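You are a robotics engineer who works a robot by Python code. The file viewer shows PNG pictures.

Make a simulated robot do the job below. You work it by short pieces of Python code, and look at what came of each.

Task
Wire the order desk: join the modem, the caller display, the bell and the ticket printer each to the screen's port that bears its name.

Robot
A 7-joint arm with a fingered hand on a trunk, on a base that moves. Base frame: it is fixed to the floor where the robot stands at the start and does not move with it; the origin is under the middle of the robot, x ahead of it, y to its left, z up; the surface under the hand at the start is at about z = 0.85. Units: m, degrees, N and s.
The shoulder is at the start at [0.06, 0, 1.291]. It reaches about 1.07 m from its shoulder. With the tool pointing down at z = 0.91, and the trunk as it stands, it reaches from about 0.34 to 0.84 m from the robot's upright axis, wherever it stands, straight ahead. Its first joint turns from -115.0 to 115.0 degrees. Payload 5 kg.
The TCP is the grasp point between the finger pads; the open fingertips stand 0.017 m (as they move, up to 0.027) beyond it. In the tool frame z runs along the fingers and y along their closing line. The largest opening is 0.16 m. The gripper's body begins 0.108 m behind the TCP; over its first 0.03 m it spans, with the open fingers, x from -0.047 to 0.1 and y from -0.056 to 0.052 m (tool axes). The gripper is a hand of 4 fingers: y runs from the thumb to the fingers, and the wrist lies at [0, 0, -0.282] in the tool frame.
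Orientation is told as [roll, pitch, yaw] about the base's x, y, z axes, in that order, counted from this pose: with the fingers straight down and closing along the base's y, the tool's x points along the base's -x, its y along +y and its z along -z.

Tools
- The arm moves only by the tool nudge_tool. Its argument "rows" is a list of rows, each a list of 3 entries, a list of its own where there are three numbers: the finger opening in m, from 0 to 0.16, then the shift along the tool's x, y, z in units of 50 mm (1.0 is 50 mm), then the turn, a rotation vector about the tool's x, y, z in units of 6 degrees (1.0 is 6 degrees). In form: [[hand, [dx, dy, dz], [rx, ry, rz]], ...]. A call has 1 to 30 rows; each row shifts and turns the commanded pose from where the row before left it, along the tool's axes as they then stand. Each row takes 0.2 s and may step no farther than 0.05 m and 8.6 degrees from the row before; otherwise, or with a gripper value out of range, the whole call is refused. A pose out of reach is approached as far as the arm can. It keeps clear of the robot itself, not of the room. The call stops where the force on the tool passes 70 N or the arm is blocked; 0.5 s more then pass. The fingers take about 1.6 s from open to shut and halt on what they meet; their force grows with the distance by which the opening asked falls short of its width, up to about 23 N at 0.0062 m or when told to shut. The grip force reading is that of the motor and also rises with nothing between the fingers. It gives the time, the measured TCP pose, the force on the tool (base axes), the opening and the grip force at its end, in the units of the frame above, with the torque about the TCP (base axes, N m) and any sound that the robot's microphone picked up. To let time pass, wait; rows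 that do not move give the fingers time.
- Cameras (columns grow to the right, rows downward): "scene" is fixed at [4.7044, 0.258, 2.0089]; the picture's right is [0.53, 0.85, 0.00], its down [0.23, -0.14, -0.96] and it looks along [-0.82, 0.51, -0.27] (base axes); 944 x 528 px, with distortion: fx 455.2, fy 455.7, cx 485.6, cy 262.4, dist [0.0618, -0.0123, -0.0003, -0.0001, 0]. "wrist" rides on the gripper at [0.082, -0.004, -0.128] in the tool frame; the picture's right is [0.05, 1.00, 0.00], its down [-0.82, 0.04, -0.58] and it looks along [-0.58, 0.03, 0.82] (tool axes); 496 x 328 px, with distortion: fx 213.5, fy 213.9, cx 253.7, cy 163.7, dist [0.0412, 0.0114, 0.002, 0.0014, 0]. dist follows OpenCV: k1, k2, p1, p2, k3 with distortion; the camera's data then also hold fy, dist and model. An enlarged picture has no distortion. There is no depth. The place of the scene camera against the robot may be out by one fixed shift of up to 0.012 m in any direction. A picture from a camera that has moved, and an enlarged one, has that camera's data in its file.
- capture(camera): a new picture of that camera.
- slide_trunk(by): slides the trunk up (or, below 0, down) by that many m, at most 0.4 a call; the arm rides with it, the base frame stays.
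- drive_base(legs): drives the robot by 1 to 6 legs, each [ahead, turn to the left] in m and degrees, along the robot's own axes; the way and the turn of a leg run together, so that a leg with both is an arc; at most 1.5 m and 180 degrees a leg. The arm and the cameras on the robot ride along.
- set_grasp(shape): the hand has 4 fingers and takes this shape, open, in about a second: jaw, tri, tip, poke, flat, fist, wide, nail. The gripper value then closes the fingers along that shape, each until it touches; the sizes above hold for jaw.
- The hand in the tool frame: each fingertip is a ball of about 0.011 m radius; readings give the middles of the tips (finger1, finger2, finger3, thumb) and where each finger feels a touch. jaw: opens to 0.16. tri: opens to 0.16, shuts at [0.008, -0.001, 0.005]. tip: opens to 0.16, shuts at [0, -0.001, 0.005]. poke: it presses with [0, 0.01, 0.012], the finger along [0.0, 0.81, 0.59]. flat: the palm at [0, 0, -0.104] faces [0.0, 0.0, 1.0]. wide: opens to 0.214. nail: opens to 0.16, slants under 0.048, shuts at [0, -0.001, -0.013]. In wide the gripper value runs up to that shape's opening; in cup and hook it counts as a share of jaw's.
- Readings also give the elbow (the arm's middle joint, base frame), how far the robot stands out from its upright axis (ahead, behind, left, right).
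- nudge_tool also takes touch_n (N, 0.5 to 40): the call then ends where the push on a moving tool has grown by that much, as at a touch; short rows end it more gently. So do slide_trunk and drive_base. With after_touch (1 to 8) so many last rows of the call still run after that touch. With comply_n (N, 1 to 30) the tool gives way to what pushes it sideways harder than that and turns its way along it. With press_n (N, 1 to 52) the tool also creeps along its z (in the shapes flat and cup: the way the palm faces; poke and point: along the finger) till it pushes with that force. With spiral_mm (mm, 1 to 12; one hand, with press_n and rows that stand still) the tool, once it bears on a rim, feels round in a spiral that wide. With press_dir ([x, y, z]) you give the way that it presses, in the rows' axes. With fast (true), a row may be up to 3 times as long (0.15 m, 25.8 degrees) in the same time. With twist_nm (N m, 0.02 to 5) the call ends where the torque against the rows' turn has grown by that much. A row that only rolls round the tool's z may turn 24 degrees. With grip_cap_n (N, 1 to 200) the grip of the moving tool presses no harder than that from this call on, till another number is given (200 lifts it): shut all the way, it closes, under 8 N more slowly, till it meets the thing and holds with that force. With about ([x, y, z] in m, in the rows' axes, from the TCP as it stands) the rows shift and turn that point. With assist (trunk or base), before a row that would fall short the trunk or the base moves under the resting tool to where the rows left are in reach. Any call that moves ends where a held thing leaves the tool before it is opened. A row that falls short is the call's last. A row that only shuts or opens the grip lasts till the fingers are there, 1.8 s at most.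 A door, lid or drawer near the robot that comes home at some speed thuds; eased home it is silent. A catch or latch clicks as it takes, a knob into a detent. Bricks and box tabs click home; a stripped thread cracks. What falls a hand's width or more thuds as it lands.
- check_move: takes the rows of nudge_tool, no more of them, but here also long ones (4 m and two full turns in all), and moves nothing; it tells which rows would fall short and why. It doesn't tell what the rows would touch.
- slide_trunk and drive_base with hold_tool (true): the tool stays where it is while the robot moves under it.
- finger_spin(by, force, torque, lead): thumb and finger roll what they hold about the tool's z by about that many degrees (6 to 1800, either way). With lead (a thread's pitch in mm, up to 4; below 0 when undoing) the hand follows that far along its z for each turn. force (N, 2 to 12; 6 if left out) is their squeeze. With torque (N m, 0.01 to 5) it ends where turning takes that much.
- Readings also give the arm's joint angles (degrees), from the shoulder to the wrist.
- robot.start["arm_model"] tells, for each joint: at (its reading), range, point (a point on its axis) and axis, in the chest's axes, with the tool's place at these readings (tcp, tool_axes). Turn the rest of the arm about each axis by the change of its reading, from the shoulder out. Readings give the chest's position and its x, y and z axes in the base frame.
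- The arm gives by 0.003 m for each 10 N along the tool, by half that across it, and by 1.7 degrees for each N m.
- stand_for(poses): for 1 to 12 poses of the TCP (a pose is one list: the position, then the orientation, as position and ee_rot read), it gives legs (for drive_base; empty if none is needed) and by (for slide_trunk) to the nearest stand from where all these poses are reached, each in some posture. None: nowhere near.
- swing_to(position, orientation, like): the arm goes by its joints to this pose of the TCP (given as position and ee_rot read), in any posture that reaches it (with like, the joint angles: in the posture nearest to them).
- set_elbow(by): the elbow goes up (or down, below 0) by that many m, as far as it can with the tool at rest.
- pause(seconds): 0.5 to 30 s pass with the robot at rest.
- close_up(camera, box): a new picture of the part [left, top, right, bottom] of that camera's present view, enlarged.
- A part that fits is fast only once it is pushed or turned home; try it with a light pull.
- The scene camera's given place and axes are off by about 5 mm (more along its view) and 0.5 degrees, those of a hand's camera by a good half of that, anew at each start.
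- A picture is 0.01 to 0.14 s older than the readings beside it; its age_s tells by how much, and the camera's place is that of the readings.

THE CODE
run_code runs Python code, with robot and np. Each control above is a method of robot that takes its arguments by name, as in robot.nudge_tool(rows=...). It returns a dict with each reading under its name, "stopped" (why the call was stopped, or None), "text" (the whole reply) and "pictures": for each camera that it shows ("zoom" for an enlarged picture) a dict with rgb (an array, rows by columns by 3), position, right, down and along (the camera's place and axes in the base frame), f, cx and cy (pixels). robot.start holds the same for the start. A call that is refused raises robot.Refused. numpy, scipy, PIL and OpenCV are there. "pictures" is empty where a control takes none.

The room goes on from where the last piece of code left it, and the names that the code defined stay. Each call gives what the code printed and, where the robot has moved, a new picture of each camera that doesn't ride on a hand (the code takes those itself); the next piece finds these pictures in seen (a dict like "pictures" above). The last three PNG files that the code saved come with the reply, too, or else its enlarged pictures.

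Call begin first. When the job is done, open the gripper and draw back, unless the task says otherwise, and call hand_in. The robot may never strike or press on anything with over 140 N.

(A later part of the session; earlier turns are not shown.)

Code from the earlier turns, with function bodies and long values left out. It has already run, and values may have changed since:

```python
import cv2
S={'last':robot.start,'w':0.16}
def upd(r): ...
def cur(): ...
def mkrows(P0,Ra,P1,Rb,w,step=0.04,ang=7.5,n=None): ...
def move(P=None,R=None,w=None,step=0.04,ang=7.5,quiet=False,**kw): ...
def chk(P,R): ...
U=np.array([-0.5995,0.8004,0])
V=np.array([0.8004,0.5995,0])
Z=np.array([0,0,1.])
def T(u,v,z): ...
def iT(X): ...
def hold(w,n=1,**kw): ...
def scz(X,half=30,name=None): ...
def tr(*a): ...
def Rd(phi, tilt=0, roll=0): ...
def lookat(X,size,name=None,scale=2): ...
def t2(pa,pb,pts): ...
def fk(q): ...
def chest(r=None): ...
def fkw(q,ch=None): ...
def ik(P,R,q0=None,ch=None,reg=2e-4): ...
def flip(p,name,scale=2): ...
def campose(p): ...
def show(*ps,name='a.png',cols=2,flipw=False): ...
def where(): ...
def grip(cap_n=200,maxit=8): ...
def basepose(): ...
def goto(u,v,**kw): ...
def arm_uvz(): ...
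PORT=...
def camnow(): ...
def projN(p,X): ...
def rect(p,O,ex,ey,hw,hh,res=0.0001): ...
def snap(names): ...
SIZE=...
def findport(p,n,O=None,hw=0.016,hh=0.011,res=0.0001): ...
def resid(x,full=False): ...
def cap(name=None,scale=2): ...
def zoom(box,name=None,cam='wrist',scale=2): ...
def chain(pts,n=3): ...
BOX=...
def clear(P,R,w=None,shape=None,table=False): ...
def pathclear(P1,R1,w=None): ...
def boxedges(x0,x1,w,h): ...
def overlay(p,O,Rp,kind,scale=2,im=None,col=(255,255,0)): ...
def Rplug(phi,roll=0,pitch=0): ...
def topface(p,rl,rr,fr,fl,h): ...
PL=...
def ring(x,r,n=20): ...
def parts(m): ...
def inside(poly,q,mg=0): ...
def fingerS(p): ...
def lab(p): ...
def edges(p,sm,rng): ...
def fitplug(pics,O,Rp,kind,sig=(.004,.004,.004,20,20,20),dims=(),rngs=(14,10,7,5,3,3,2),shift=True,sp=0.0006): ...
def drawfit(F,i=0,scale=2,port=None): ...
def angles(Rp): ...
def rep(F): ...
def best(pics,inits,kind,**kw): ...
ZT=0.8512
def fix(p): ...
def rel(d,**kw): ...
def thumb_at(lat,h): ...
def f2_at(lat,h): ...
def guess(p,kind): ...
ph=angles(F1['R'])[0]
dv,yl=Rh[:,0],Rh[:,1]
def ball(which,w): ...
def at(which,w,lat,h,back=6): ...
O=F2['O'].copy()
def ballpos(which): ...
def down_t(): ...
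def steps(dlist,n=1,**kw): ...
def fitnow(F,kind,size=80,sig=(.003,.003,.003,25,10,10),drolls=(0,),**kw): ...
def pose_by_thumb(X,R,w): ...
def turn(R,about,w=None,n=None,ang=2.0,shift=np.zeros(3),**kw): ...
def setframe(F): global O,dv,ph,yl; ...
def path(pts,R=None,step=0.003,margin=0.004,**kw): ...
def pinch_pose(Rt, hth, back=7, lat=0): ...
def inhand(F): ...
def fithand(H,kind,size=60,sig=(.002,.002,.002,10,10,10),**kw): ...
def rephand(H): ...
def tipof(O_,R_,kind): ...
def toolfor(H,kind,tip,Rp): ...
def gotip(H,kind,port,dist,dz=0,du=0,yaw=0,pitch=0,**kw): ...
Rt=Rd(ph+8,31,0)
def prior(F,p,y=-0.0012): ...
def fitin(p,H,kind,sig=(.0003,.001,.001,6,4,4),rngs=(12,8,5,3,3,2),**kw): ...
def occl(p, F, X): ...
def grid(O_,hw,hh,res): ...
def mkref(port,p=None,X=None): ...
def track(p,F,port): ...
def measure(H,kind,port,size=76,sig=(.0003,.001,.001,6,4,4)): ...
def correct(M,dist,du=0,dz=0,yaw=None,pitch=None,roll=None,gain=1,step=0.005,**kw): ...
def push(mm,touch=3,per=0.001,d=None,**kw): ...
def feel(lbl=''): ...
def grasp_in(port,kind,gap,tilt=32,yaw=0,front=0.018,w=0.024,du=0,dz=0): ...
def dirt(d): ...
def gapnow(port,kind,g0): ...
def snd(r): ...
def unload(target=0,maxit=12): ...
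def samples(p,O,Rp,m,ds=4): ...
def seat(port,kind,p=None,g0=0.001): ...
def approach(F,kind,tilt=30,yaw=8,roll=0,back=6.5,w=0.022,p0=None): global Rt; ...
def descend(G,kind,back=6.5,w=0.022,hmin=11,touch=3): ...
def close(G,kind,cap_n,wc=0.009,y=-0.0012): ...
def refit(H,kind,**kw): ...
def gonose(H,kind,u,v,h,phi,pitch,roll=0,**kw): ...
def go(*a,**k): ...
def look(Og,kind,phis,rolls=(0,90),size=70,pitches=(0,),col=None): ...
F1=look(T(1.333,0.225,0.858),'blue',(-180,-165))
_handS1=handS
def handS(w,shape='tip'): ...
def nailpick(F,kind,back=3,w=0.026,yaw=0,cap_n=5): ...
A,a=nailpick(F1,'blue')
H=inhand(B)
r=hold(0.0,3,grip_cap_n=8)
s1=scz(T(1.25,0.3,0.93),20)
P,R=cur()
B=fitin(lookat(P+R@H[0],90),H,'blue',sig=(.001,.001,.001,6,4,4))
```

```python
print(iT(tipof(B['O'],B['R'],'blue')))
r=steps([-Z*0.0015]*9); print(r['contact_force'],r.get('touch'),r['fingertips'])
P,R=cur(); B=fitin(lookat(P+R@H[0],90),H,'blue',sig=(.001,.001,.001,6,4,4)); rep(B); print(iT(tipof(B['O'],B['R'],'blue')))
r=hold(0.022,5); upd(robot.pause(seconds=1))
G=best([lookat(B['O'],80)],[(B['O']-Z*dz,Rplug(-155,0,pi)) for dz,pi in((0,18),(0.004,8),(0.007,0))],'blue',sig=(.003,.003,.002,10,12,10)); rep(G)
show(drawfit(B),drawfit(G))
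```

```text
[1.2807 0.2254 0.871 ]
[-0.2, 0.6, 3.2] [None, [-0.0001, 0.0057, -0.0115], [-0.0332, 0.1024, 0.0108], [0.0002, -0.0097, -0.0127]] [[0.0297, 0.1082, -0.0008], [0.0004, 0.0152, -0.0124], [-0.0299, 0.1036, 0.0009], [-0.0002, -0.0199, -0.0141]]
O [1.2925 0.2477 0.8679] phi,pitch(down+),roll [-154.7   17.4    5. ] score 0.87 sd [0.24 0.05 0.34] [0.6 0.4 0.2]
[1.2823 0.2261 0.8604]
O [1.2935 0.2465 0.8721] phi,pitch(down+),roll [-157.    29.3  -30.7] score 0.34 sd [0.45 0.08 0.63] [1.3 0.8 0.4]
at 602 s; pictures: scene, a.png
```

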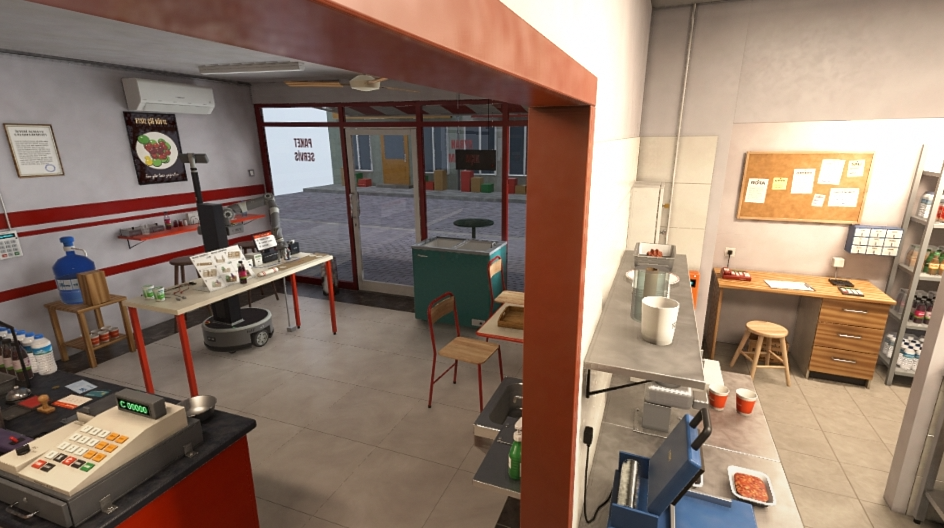

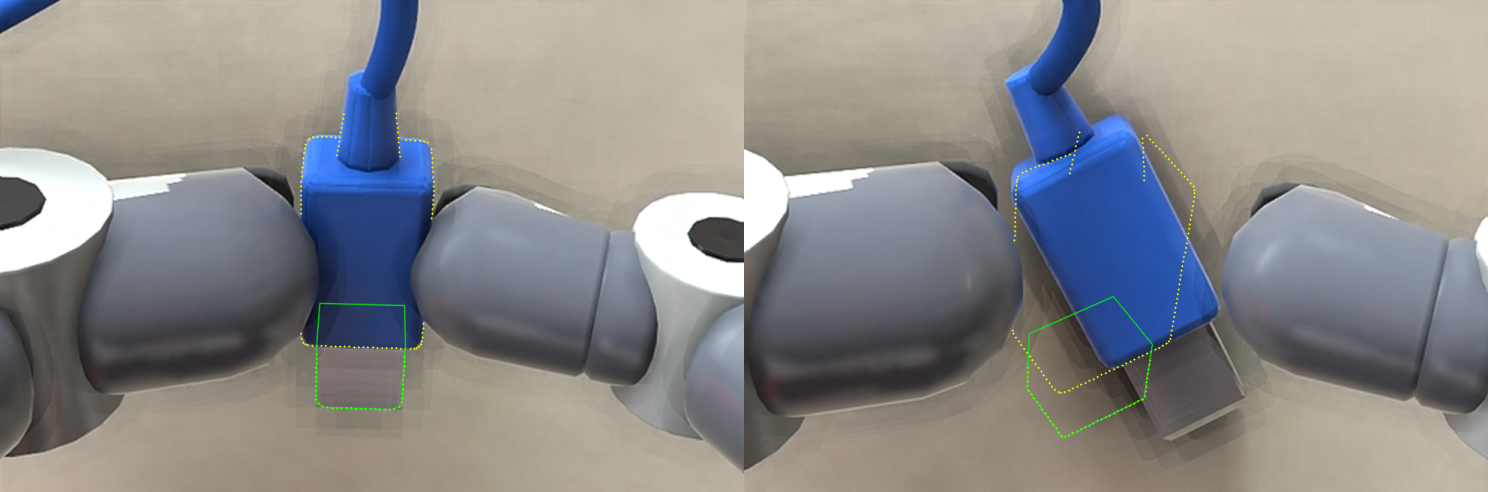

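```python
import inspect
names='cur upd S brief where T iT Rd Rplug angles move go rel path steps turn hold grip goto ik fkw arm_uvz clear cap zoom lookat scz show save onz tri ray projN rect findport mkref track guess fitplug best fitnow look drawfit rep setframe ball at ballpos pinch_pose approach descend close refit prior fitin inhand rephand nailpick tipof toolfor gotip gonose measure correct push feel dirt snd unload grasp_in gapnow seat'.split()
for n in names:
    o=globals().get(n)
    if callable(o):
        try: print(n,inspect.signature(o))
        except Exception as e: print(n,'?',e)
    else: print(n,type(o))
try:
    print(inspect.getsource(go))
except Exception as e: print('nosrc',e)
print(BOX);print(PL);print(PORT);print(SIZE)
where()
```

```text
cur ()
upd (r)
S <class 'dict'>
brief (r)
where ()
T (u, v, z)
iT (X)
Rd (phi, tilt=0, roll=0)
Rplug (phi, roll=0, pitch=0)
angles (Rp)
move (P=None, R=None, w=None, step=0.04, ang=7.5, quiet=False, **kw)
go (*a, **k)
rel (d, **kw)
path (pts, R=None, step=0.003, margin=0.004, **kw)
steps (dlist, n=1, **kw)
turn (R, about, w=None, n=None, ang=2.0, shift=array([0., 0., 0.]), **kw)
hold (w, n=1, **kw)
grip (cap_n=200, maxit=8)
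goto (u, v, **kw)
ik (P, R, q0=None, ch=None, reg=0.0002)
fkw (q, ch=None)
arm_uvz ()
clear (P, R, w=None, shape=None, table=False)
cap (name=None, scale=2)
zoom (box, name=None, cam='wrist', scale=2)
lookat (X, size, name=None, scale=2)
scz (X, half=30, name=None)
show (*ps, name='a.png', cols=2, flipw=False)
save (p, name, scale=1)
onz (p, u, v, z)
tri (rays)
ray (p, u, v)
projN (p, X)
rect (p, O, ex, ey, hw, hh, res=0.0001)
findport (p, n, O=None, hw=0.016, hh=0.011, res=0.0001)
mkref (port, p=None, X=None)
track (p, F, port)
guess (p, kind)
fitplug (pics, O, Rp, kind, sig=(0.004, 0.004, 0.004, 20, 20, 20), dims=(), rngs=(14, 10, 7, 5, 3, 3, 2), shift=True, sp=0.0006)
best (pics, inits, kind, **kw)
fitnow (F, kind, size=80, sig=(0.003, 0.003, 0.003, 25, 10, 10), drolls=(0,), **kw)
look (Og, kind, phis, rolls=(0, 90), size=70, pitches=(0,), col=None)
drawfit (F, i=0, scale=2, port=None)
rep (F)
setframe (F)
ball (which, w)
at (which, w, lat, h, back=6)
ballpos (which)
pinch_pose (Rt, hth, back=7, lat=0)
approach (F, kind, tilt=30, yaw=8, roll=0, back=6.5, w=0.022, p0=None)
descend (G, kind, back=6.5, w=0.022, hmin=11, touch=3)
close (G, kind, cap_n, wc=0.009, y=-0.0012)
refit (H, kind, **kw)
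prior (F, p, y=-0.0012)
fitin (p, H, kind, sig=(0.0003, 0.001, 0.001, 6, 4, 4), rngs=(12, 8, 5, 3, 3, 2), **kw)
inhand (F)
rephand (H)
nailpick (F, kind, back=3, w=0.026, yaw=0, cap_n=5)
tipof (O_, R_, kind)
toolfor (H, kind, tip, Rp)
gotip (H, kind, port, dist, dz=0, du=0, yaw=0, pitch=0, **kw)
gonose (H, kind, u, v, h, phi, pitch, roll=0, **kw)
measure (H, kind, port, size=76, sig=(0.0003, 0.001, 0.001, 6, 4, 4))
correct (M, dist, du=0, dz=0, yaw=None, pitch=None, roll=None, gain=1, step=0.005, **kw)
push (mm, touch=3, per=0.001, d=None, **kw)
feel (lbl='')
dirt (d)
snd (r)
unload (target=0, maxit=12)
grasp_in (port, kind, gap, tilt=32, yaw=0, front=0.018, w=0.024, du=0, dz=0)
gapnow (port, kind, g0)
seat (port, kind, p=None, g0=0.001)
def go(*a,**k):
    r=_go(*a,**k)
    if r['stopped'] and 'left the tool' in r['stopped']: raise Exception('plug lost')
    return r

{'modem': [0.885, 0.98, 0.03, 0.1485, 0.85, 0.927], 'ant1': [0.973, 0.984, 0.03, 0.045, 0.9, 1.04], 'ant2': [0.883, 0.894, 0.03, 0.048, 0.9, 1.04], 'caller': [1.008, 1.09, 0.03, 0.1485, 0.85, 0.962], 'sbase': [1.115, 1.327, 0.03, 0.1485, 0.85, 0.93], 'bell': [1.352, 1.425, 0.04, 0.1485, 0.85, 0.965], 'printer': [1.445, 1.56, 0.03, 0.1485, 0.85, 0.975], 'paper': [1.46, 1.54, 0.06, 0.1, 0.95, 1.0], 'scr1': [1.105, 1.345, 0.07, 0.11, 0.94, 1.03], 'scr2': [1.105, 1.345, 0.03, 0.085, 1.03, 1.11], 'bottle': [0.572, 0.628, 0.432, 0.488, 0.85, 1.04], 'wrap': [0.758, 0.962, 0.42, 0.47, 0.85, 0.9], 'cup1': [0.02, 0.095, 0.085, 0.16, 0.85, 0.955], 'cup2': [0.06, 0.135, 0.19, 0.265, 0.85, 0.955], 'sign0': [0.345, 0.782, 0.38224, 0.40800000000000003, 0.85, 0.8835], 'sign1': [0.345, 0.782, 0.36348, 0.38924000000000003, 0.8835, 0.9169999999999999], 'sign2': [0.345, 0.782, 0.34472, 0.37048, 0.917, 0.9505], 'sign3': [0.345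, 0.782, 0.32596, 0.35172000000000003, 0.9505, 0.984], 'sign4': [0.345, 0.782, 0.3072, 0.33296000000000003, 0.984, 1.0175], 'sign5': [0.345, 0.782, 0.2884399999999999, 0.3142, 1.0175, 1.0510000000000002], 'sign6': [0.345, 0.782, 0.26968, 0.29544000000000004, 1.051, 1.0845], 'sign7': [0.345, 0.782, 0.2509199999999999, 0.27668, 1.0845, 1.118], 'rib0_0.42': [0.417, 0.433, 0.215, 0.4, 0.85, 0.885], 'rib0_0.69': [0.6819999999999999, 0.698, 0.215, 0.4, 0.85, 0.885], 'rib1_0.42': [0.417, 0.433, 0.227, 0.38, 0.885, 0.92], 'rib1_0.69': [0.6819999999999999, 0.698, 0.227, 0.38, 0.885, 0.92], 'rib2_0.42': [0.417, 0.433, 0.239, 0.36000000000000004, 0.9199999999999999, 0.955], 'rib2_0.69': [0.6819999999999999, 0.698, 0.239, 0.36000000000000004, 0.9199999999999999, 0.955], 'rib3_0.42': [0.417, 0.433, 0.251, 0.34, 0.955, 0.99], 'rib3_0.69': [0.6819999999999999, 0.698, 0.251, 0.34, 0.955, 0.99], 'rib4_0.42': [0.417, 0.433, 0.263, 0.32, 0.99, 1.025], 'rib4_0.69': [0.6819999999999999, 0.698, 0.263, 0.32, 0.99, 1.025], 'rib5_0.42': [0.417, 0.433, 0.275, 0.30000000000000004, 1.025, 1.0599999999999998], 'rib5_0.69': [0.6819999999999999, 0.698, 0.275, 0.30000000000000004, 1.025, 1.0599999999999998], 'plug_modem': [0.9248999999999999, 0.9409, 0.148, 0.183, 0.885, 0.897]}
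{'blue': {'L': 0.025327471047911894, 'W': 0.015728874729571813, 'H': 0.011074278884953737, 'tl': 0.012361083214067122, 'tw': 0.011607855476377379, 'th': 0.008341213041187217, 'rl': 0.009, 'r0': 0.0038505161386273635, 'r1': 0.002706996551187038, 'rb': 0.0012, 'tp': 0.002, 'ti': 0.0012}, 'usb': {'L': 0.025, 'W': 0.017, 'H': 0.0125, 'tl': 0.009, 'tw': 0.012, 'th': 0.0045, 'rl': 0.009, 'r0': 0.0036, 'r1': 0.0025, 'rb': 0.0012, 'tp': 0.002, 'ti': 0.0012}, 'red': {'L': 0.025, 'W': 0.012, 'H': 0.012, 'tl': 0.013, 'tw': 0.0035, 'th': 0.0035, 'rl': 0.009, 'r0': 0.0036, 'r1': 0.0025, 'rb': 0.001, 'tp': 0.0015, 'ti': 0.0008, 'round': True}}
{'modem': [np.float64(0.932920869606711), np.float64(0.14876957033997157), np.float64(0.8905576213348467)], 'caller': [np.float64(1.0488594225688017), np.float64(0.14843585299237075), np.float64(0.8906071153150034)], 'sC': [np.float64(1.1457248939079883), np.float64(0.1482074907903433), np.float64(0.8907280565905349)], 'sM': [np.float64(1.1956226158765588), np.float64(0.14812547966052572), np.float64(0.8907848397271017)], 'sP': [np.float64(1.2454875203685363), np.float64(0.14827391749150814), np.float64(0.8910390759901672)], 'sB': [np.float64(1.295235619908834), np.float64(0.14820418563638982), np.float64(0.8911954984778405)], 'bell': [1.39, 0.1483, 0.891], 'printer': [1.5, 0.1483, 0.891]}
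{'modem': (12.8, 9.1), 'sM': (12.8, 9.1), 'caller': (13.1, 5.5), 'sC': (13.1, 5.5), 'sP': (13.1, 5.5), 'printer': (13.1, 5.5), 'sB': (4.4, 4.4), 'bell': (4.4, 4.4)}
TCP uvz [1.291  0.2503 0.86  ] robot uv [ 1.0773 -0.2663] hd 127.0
at 602 s; pictures: none, as the robot has not moved
```

```python
a=cap(); b=lookat(T(1.29,0.245,ZT+0.005),90); c=scz(T(1.2,0.25,0.87),45)
show(a,b,c)
```

```text
at 602 s; pictures: a.png
```

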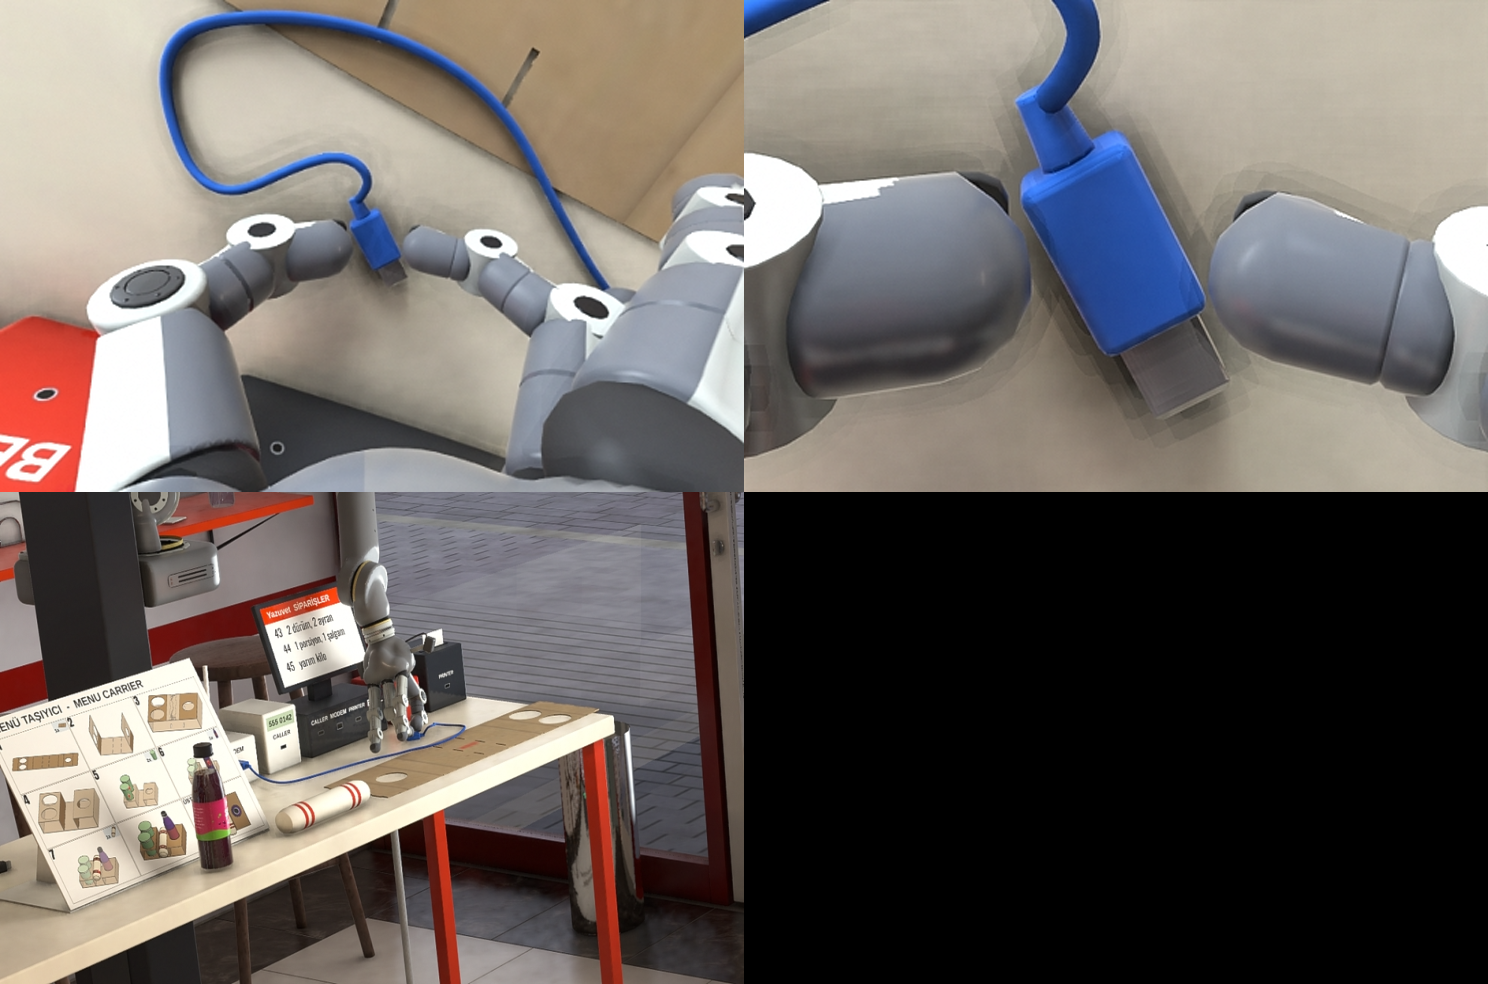

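```python
r=S['last']; print(r['fingertips'],r.get('touch'),r['contact_force'])
r=hold(0.03,2); r=steps([Z*0.005]*8); print(r['fingertips'],r.get('touch'),r['contact_force'])
go(1.29,0.25,0.90,Rd(-180,0))
print(S['last']['fingertips'])
F=look(T(1.29,0.245,ZT+0.006),'blue',[-180,-150,-128,-100],rolls=(0,))
show(drawfit(F),cap())
```

```text
[[0.0295, 0.1246, -0.015], [-0.0003, 0.0217, -0.0109], [-0.0299, 0.1227, -0.0126], [-0.0001, -0.0242, -0.0139]] None [-0.6, -0.4, 0.0]
[[0.0295, 0.1246, -0.015], [0.0008, 0.0259, -0.0109], [-0.0299, 0.1227, -0.0126], [0.0, -0.0281, -0.0143]] None [-0.2, 0.1, 0.1]
go [1.2893 0.2517 0.902 ] clr 0.0393 thumb bell F [-0.8, -0.3, -0.1] J [32, 70, -56, 103, 57, 63, 40]  
[[0.0295, 0.1246, -0.015], [0.0008, 0.0259, -0.0109], [-0.0299, 0.1227, -0.0126], [0.0, -0.0281, -0.0143]]
O [1.2908 0.2462 0.8583] phi,pitch(down+),roll [-127.5   -0.3   -2.5] score 0.86 sd [0.16 0.18 0.44] [0.8 0.7 0.3]
at 607 s; pictures: scene, a.png
```

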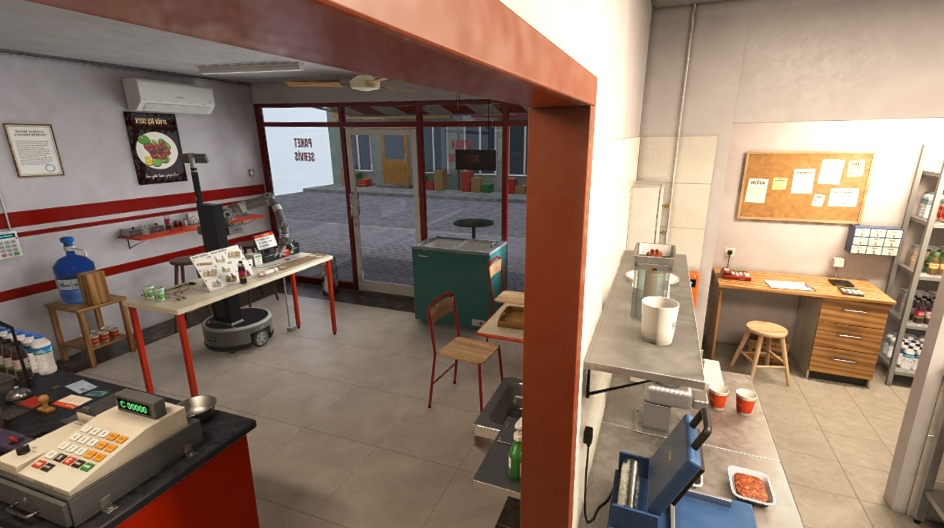

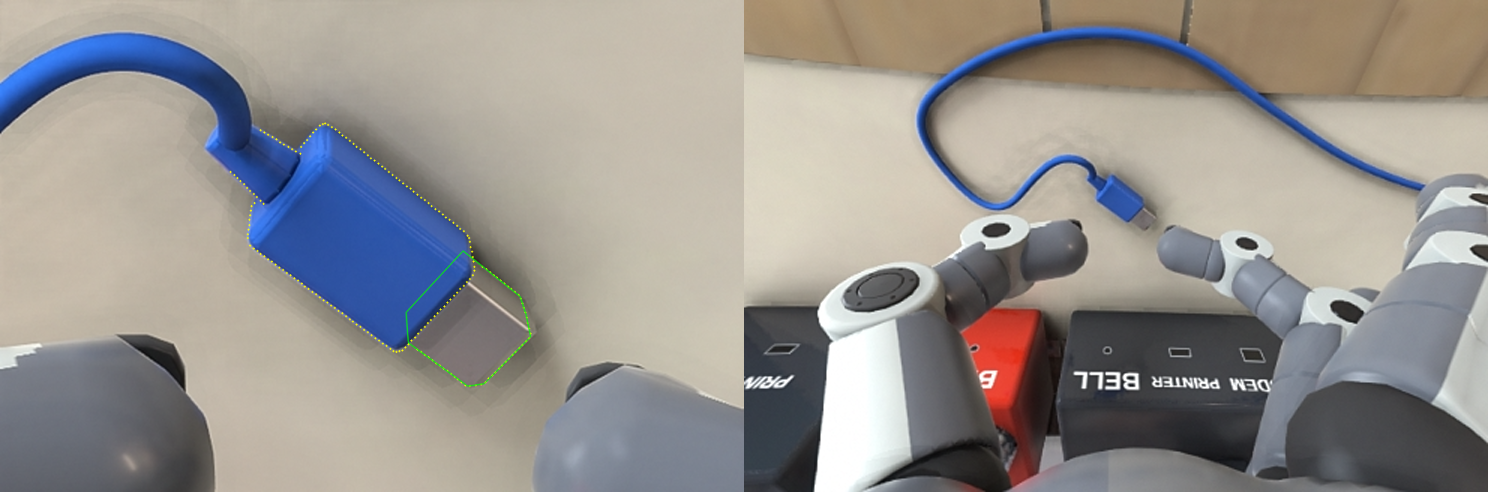

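```python
NP=np.array([0,-0.001,-0.0125])
def nail_pose(Rt,h,back=5,lat=0):
    Q=O+yl*lat/1000-dv*back/1000; Q[2]=ZT+h/1000; return Q-Rt@NP
def nail_over(F,kind,yaw=10,tilt=0,roll=3,back=5,w=0.028):
    global Rt
    setframe(F); Rt=Rd(ph+yaw,tilt,roll)
    go(*iT(nail_pose(Rt,42,back)),Rt,w=w,margin=0.003,ang=5)
    upd(robot.pause(seconds=0.5)); a3=lookat(O,70)
    G=fitplug(F['pics'][-1:]+[a3],F['O'],F['R'],kind,sig=(.003,.003,.003,10,10,10),rngs=(20,14,10,7,5,3,3,2)); rep(G)
    setframe(G); Rt=Rd(ph+yaw,tilt,roll); return G
def nail_down(back=5,touch=2.5):
    go(*iT(nail_pose(Rt,20,back)),Rt,margin=0.002,step=0.008)
    r=path([nail_pose(Rt,8,back)],step=0.001,touch_n=touch,margin=0.0); print((r['stopped'] or '')[:20],iT(cur()[0]),r['contact_force'],r.get('touch'),ballpos('t'),ballpos('f'))
    return r
G=nail_over(F,'blue',yaw=10,tilt=5,roll=3)
r=nail_down()
a=lookat(O,66); show(drawfit(G,1),a,cap())
```

```text
go [1.2933 0.2484 0.8796] clr 0.0108 thumb sbase F [-0.6, 0.1, -0.6] J [36, 66, -45, 101, 45, 50, -6]  
O [1.2902 0.2459 0.8573] phi,pitch(down+),roll [-127.7    0.1   -0.9] score 0.87 sd [0.43 0.42 0.47] [0.4 0.3 0.1]
go [1.2922 0.253  0.8582] clr 0.01 thumb sbase F [0.2, 0.4, -0.4] J [37, 68, -45, 99, 47, 49, -7]  
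 [1.2929 0.2476 0.85  ] [-0.4, 1.2, 1.3] [None, None, None, [0.0013, -0.0272, -0.0022]] [-28.1  11.4   0. ] [23.5 11.1  7.9]
at 614 s; pictures: scene, a.png
```

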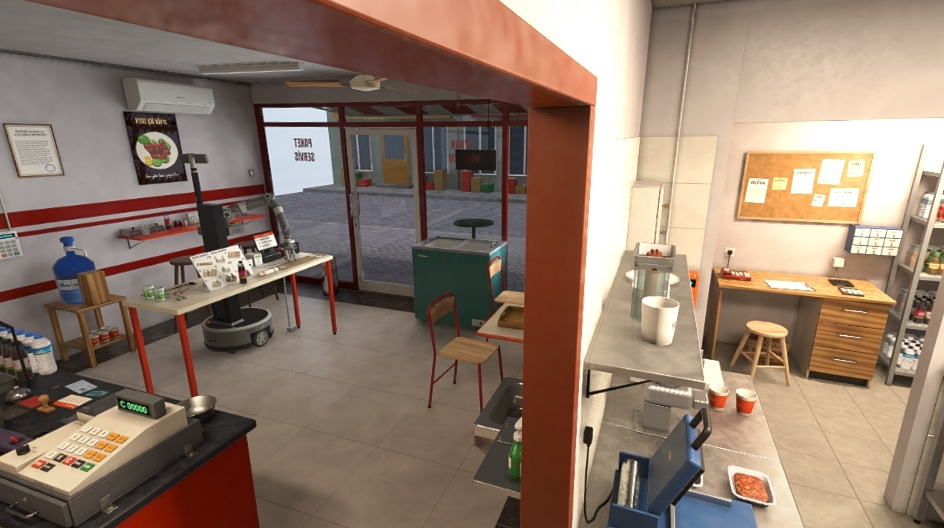

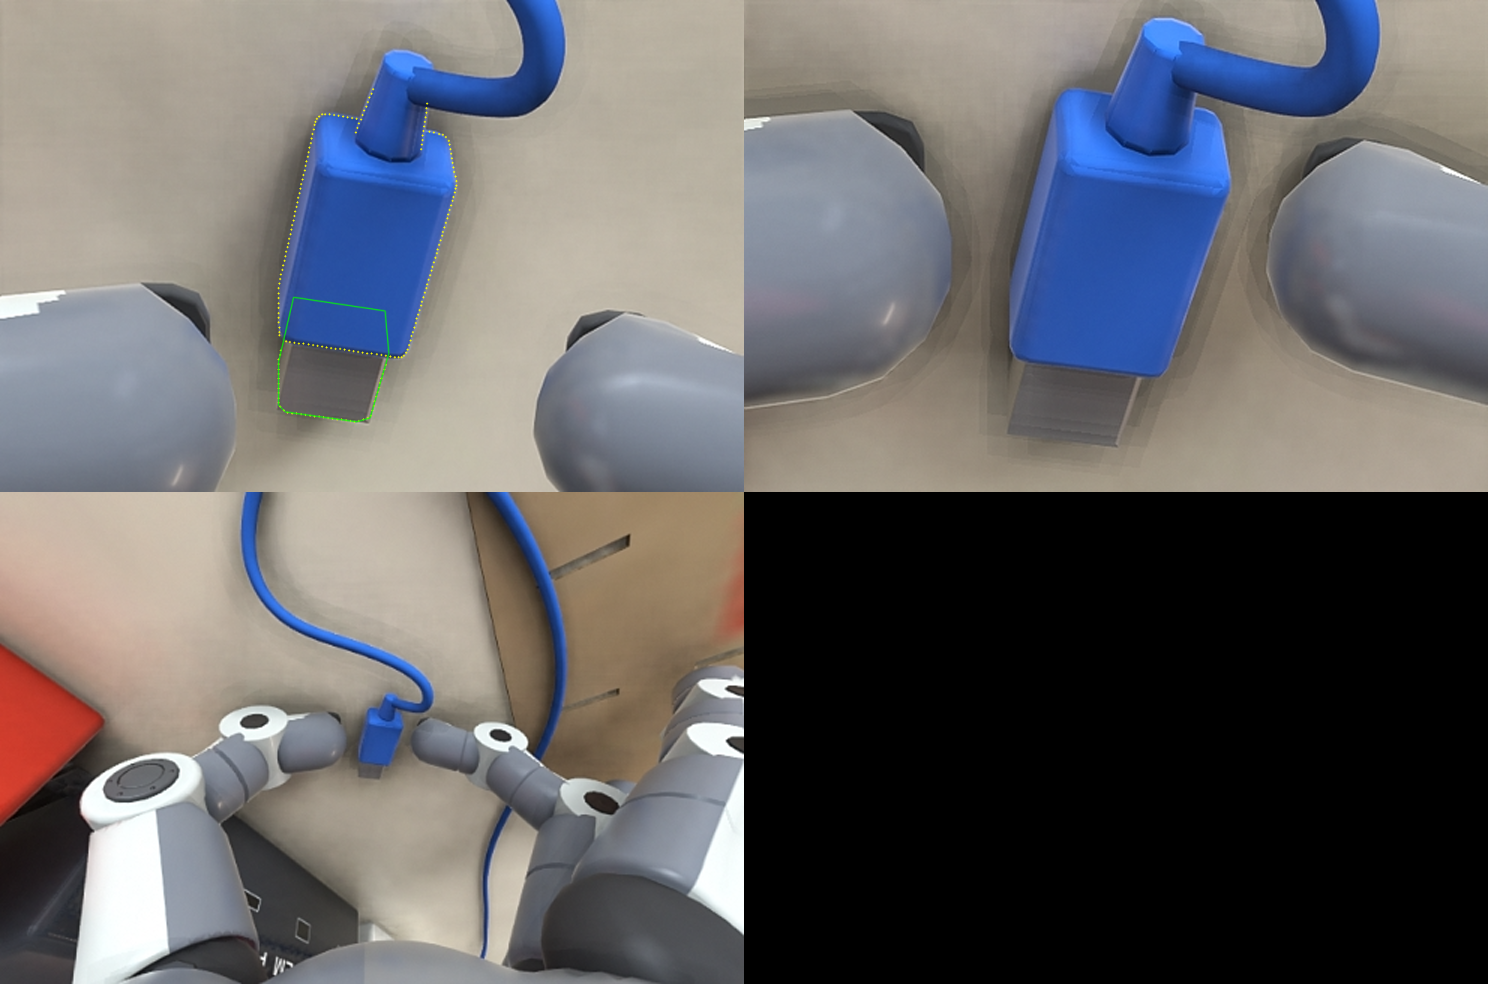

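```python
steps([yl*0.0012])
r=hold(0.0,8,grip_cap_n=5,press_n=3); print('w',r['width'],'g',r['gripper_force'],r.get('touch'),r['fingertips'],r['contact_force'],ballpos('t'),ballpos('f'))
p=lookat(O,66); A=fitplug([p],O,G['R'],'blue',sig=(.002,.002,.001,6,4,8)); rep(A)
def relang(H): 
    # plug pose relative to the hand: yaw of hand, tilt of hand, roll of hand when plug is level
    R=Rplug(0)@H[1].T; z=R[:,2]; y=R[:,1]
    yaw=np.degrees(np.arctan2(-(y@V),-(y@-U))) if False else np.degrees(np.arctan2(-(y@V),y@U)); roll=np.degrees(np.arcsin(y[2]))
    R0=Rd(yaw,0,roll); t=np.degrees(np.arctan2(-(z@R0[:,0]),z@R0[:,2])); return np.round([yaw,t,roll],1)
print(relang((None,Rd(10,5,3).T@Rplug(0))))
H=inhand(A); print(np.round(H[0]*1000,1),relang(H))
show(drawfit(A),cap())
```

```text
w 0.0108 g 5.1 [[0.0313, 0.1135, 0.0031], [0.0002, 0.006, -0.0111], [-0.0304, 0.1059, 0.0082], [-0.0011, -0.0096, -0.0132]] [[0.0301, 0.1142, -0.0065], [-0.0001, 0.0135, -0.0112], [-0.0299, 0.1063, -0.0006], [-0.0001, -0.0217, -0.0137]] [1.4, 0.4, 4.9] [-20.2  10.1   0.7] [14.5 10.1  6.8]
O [1.2905 0.2456 0.8569] phi,pitch(down+),roll [-121.4   -0.2    1.6] score 0.84 sd [0.23 0.07 0.28] [0.4 0.4 0.1]
[10.  5.  3.]
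[-3.6 -2.4 -7.5] [4.  4.6 2.4]
at 617 s; pictures: scene, a.png
```

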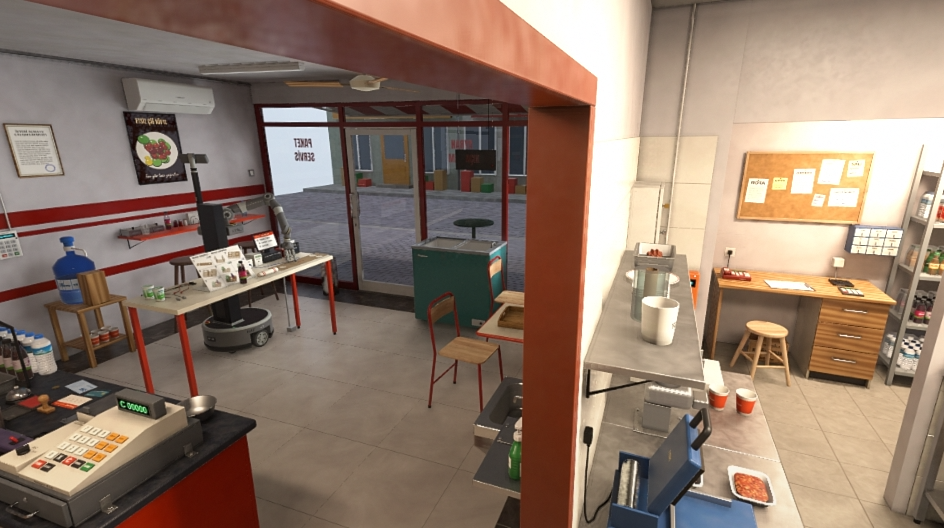

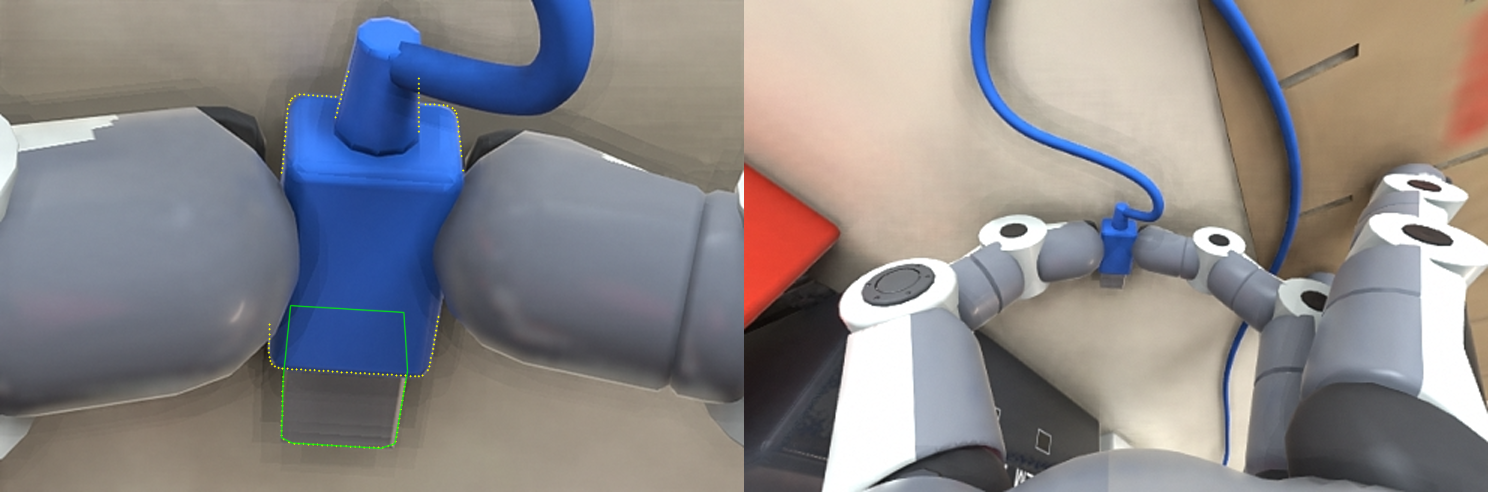

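```python
def ft(r): return 'w %.4f g %.1f f1 %s f2 %s f3 %s th %s'%(r['width'],r['gripper_force'],*[np.round(np.array(x)*1000,1).tolist() for x in r['fingertips']])
r=hold(0.0,3,grip_cap_n=8); print(ft(r))
r=steps([Z*0.003]*6); print(ft(r),r['stopped'])
A=refit(H,'blue'); H=inhand(A); print(relang(H))
for w in (0.004,0.008):
    r=hold(w,6); print(w,ft(r),r['stopped'])
A2=refit(H,'blue'); H=inhand(A2); print(relang(H))
show(drawfit(A),drawfit(A2))
```

```text
w 0.0105 g 8.2 f1 [29.9, 110.1, -2.8] f2 [-0.1, 13.5, -11.2] f3 [-30.5, 102.2, 0.7] th [-0.7, -20.1, -15.0]
w 0.0105 g 7.4 f1 [29.8, 97.2, 4.4] f2 [-0.1, 13.5, -11.2] f3 [-29.7, 94.6, 4.3] th [-0.7, -20.1, -15.0] None
in hand [-3.7 -2.  -7.5] roll,pitch,yaw vs 36deg [ -0.8 -31.3  -3.9]
[3.5 4.8 1.8]
0.004 w 0.0105 g 8.0 f1 [30.7, 96.2, 4.0] f2 [-0.1, 13.5, -11.2] f3 [-29.7, 94.6, 4.3] th [-0.7, -20.1, -15.0] None
0.008 w 0.0105 g 8.1 f1 [30.7, 96.2, 4.0] f2 [-0.1, 13.5, -11.2] f3 [-29.7, 94.6, 4.3] th [-0.7, -20.1, -15.0] None
in hand [-3.7 -2.  -7.5] roll,pitch,yaw vs 36deg [ -0.9 -31.3  -4. ]
[3.5 4.7 2. ]
at 622 s; pictures: scene, a.png
```

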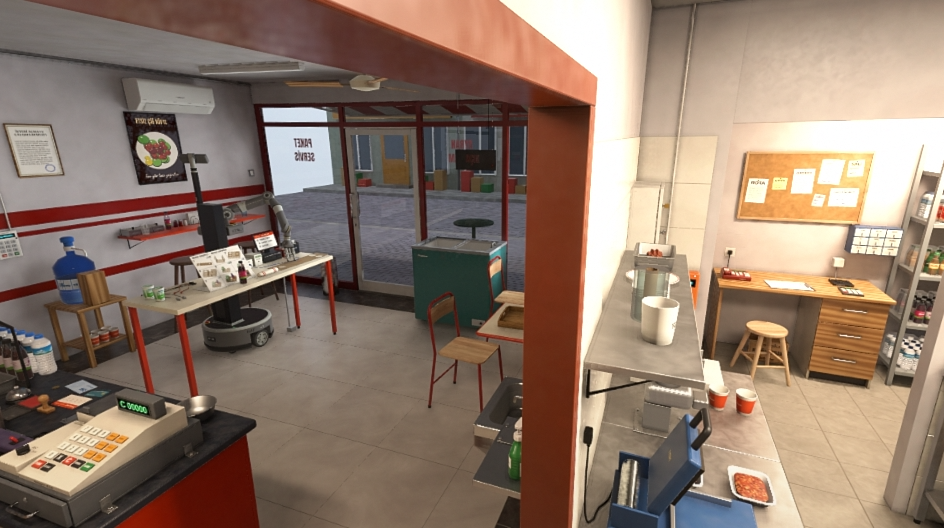

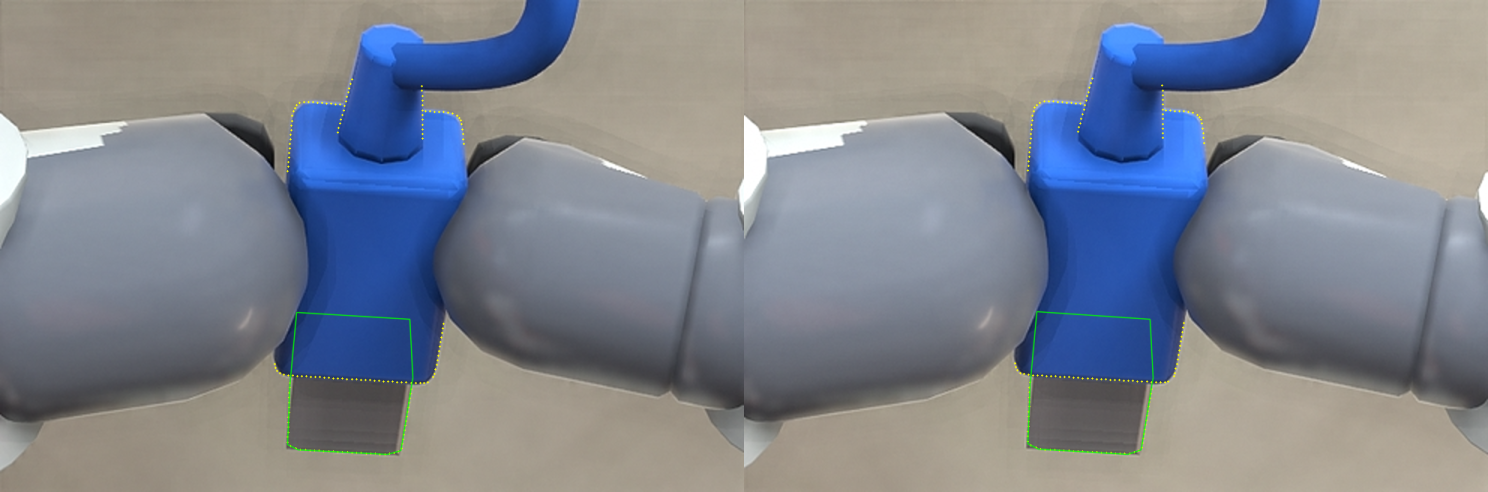

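```python
r=hold(0.0,2)
go(z=0.895,step=0.005,margin=0.003)
gotip(H,'blue','sM',0.045,step=0.01,ang=4,margin=0.003)
M=measure(H,'blue','sM'); H=inhand(M); print(relang(H))
a=cap(); b=lookat(T(1.10,0.1485,0.89),90)
im=rect(b,T(1.10,0.1485,0.89),-U,Z,0.04,0.03,0.0001)
for u in np.arange(1.07,1.135,0.005):
    x=int((1.14-u)/0.0001); cv2.line(im,(x,0),(x,25),(0,255,0),1); cv2.putText(im,'%d'%round((u-1)*1000),(x-14,40),0,0.45,(0,255,0),1)
show(M['im'],a,b,im)
```

```text
go [1.2937 0.2498 0.8964] clr 0.0133 thumb sbase F [0.4, 0.1, -0.3] J [35, 64, -47, 102, 44, 50, -6]  
go [1.1924 0.2199 0.8839] clr 0.0158 thumb sbase F [-0.1, -0.2, 0.1] J [40, 69, -54, 108, 54, 62, 27]  
port [1.1948 0.1481 0.8917] 0.88 | tip-port du,dv,dz mm [ 0.1  43.49  0.4 ] | plug [-179.9   -0.5    0.4] 0.95 F [ 0.2  0.  -0. ] w 0.0105
[3.5 4.4 1.4]
at 628 s; pictures: scene, a.png
```

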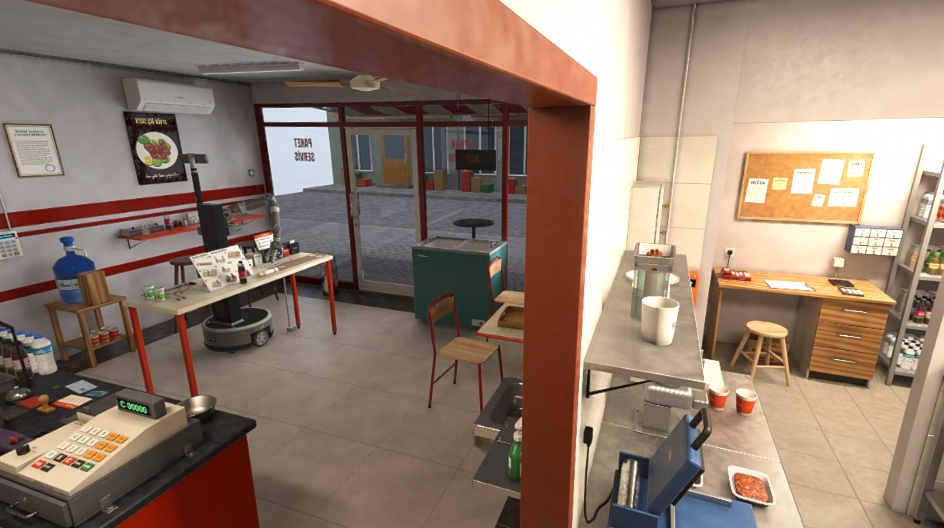

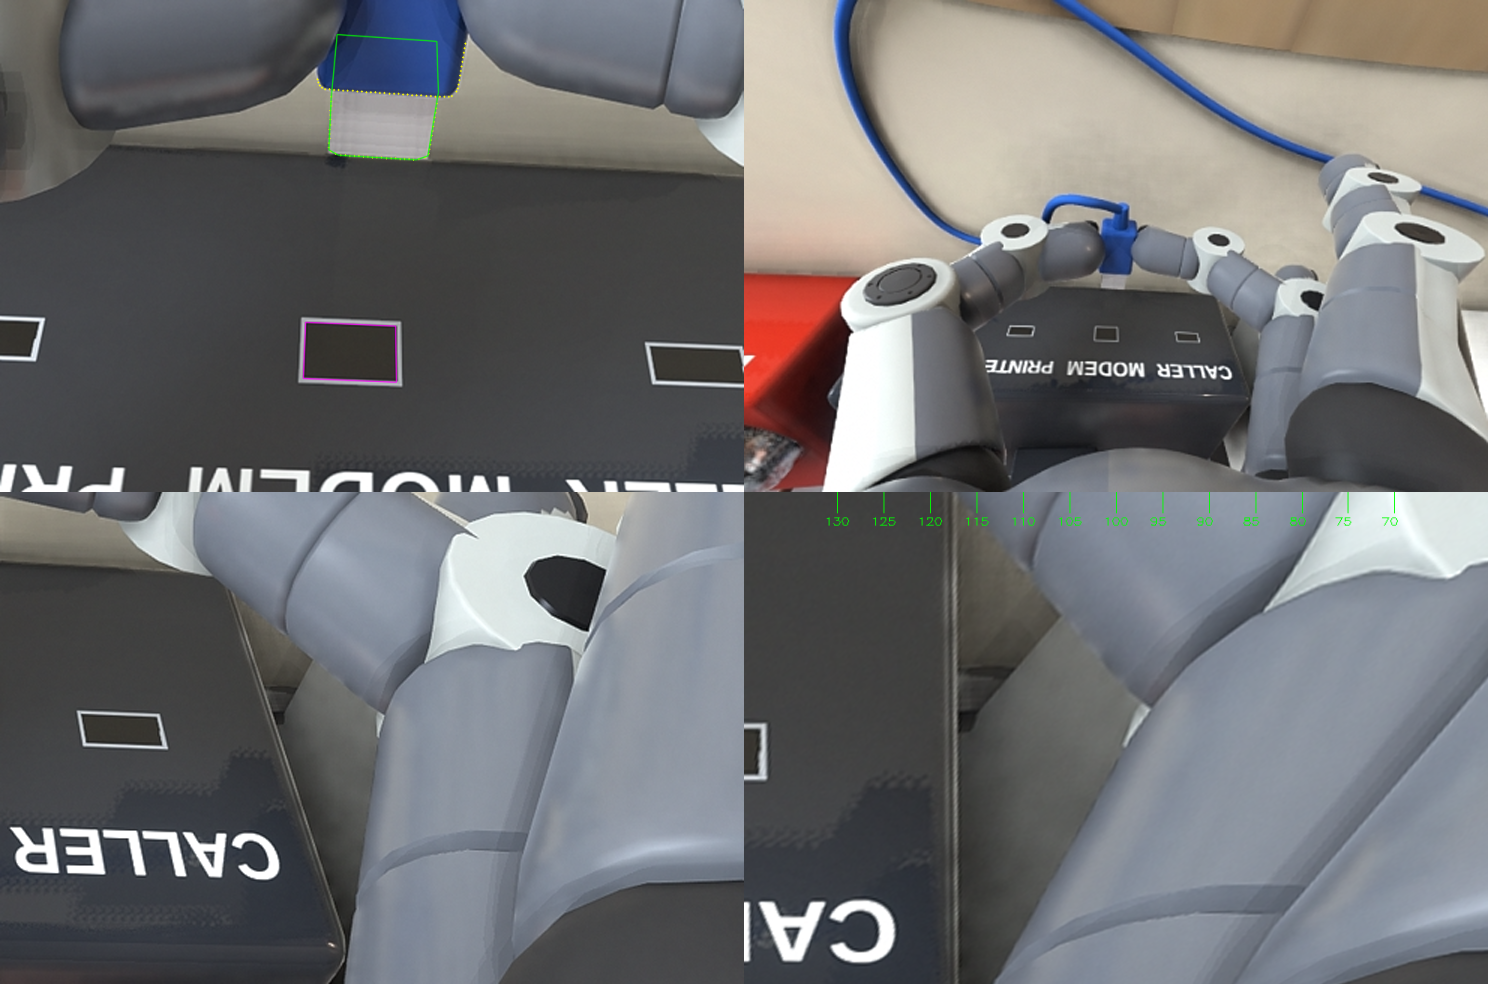

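```python
def f3(): 
    r=S['last']; P,R=cur(); return 'f3 uvz %s tool %s touch %s'%(iT(P+R@np.array(r['fingertips'][2])).round(4),np.round(np.array(r['fingertips'][2])*1000,1),r.get('touch'))
correct(M,0.014,yaw=0,pitch=0,roll=0,touch_n=3); M=measure(H,'blue','sM'); H=inhand(M); print(f3())
correct(M,0.004,yaw=0,pitch=0,roll=0,touch_n=2,step=0.002); M2=measure(H,'blue','sM'); H=inhand(M2); print(f3())
show(M['im'],M2['im'],cap(),scz(T(1.12,0.16,0.9),20))
```

```text
port [1.195  0.1481 0.8908] 0.89 | tip-port du,dv,dz mm [ 0.22 14.42 -0.21] | plug [179.8   0.6   0.3] 0.98 F [ 0.3  0.1 -0.1] w 0.0105
f3 uvz [1.096  0.1673 0.8842] tool [-29.7  94.6   4.3] touch [None, [0.0005, 0.0062, -0.0121], None, [-0.001, -0.01, -0.013]]
port [1.1946 0.1481 0.8915] 0.93 | tip-port du,dv,dz mm [-0.25  4.85 -1.07] | plug [-179.4   -0.     0.5] 0.91 F [-0.1  0.  -0.2] w 0.0105
f3 uvz [1.096  0.158  0.8837] tool [-29.7  94.6   4.3] touch [None, [0.0006, 0.0062, -0.0126], None, [-0.0009, -0.0095, -0.0132]]
at 632 s; pictures: scene, a.png
```

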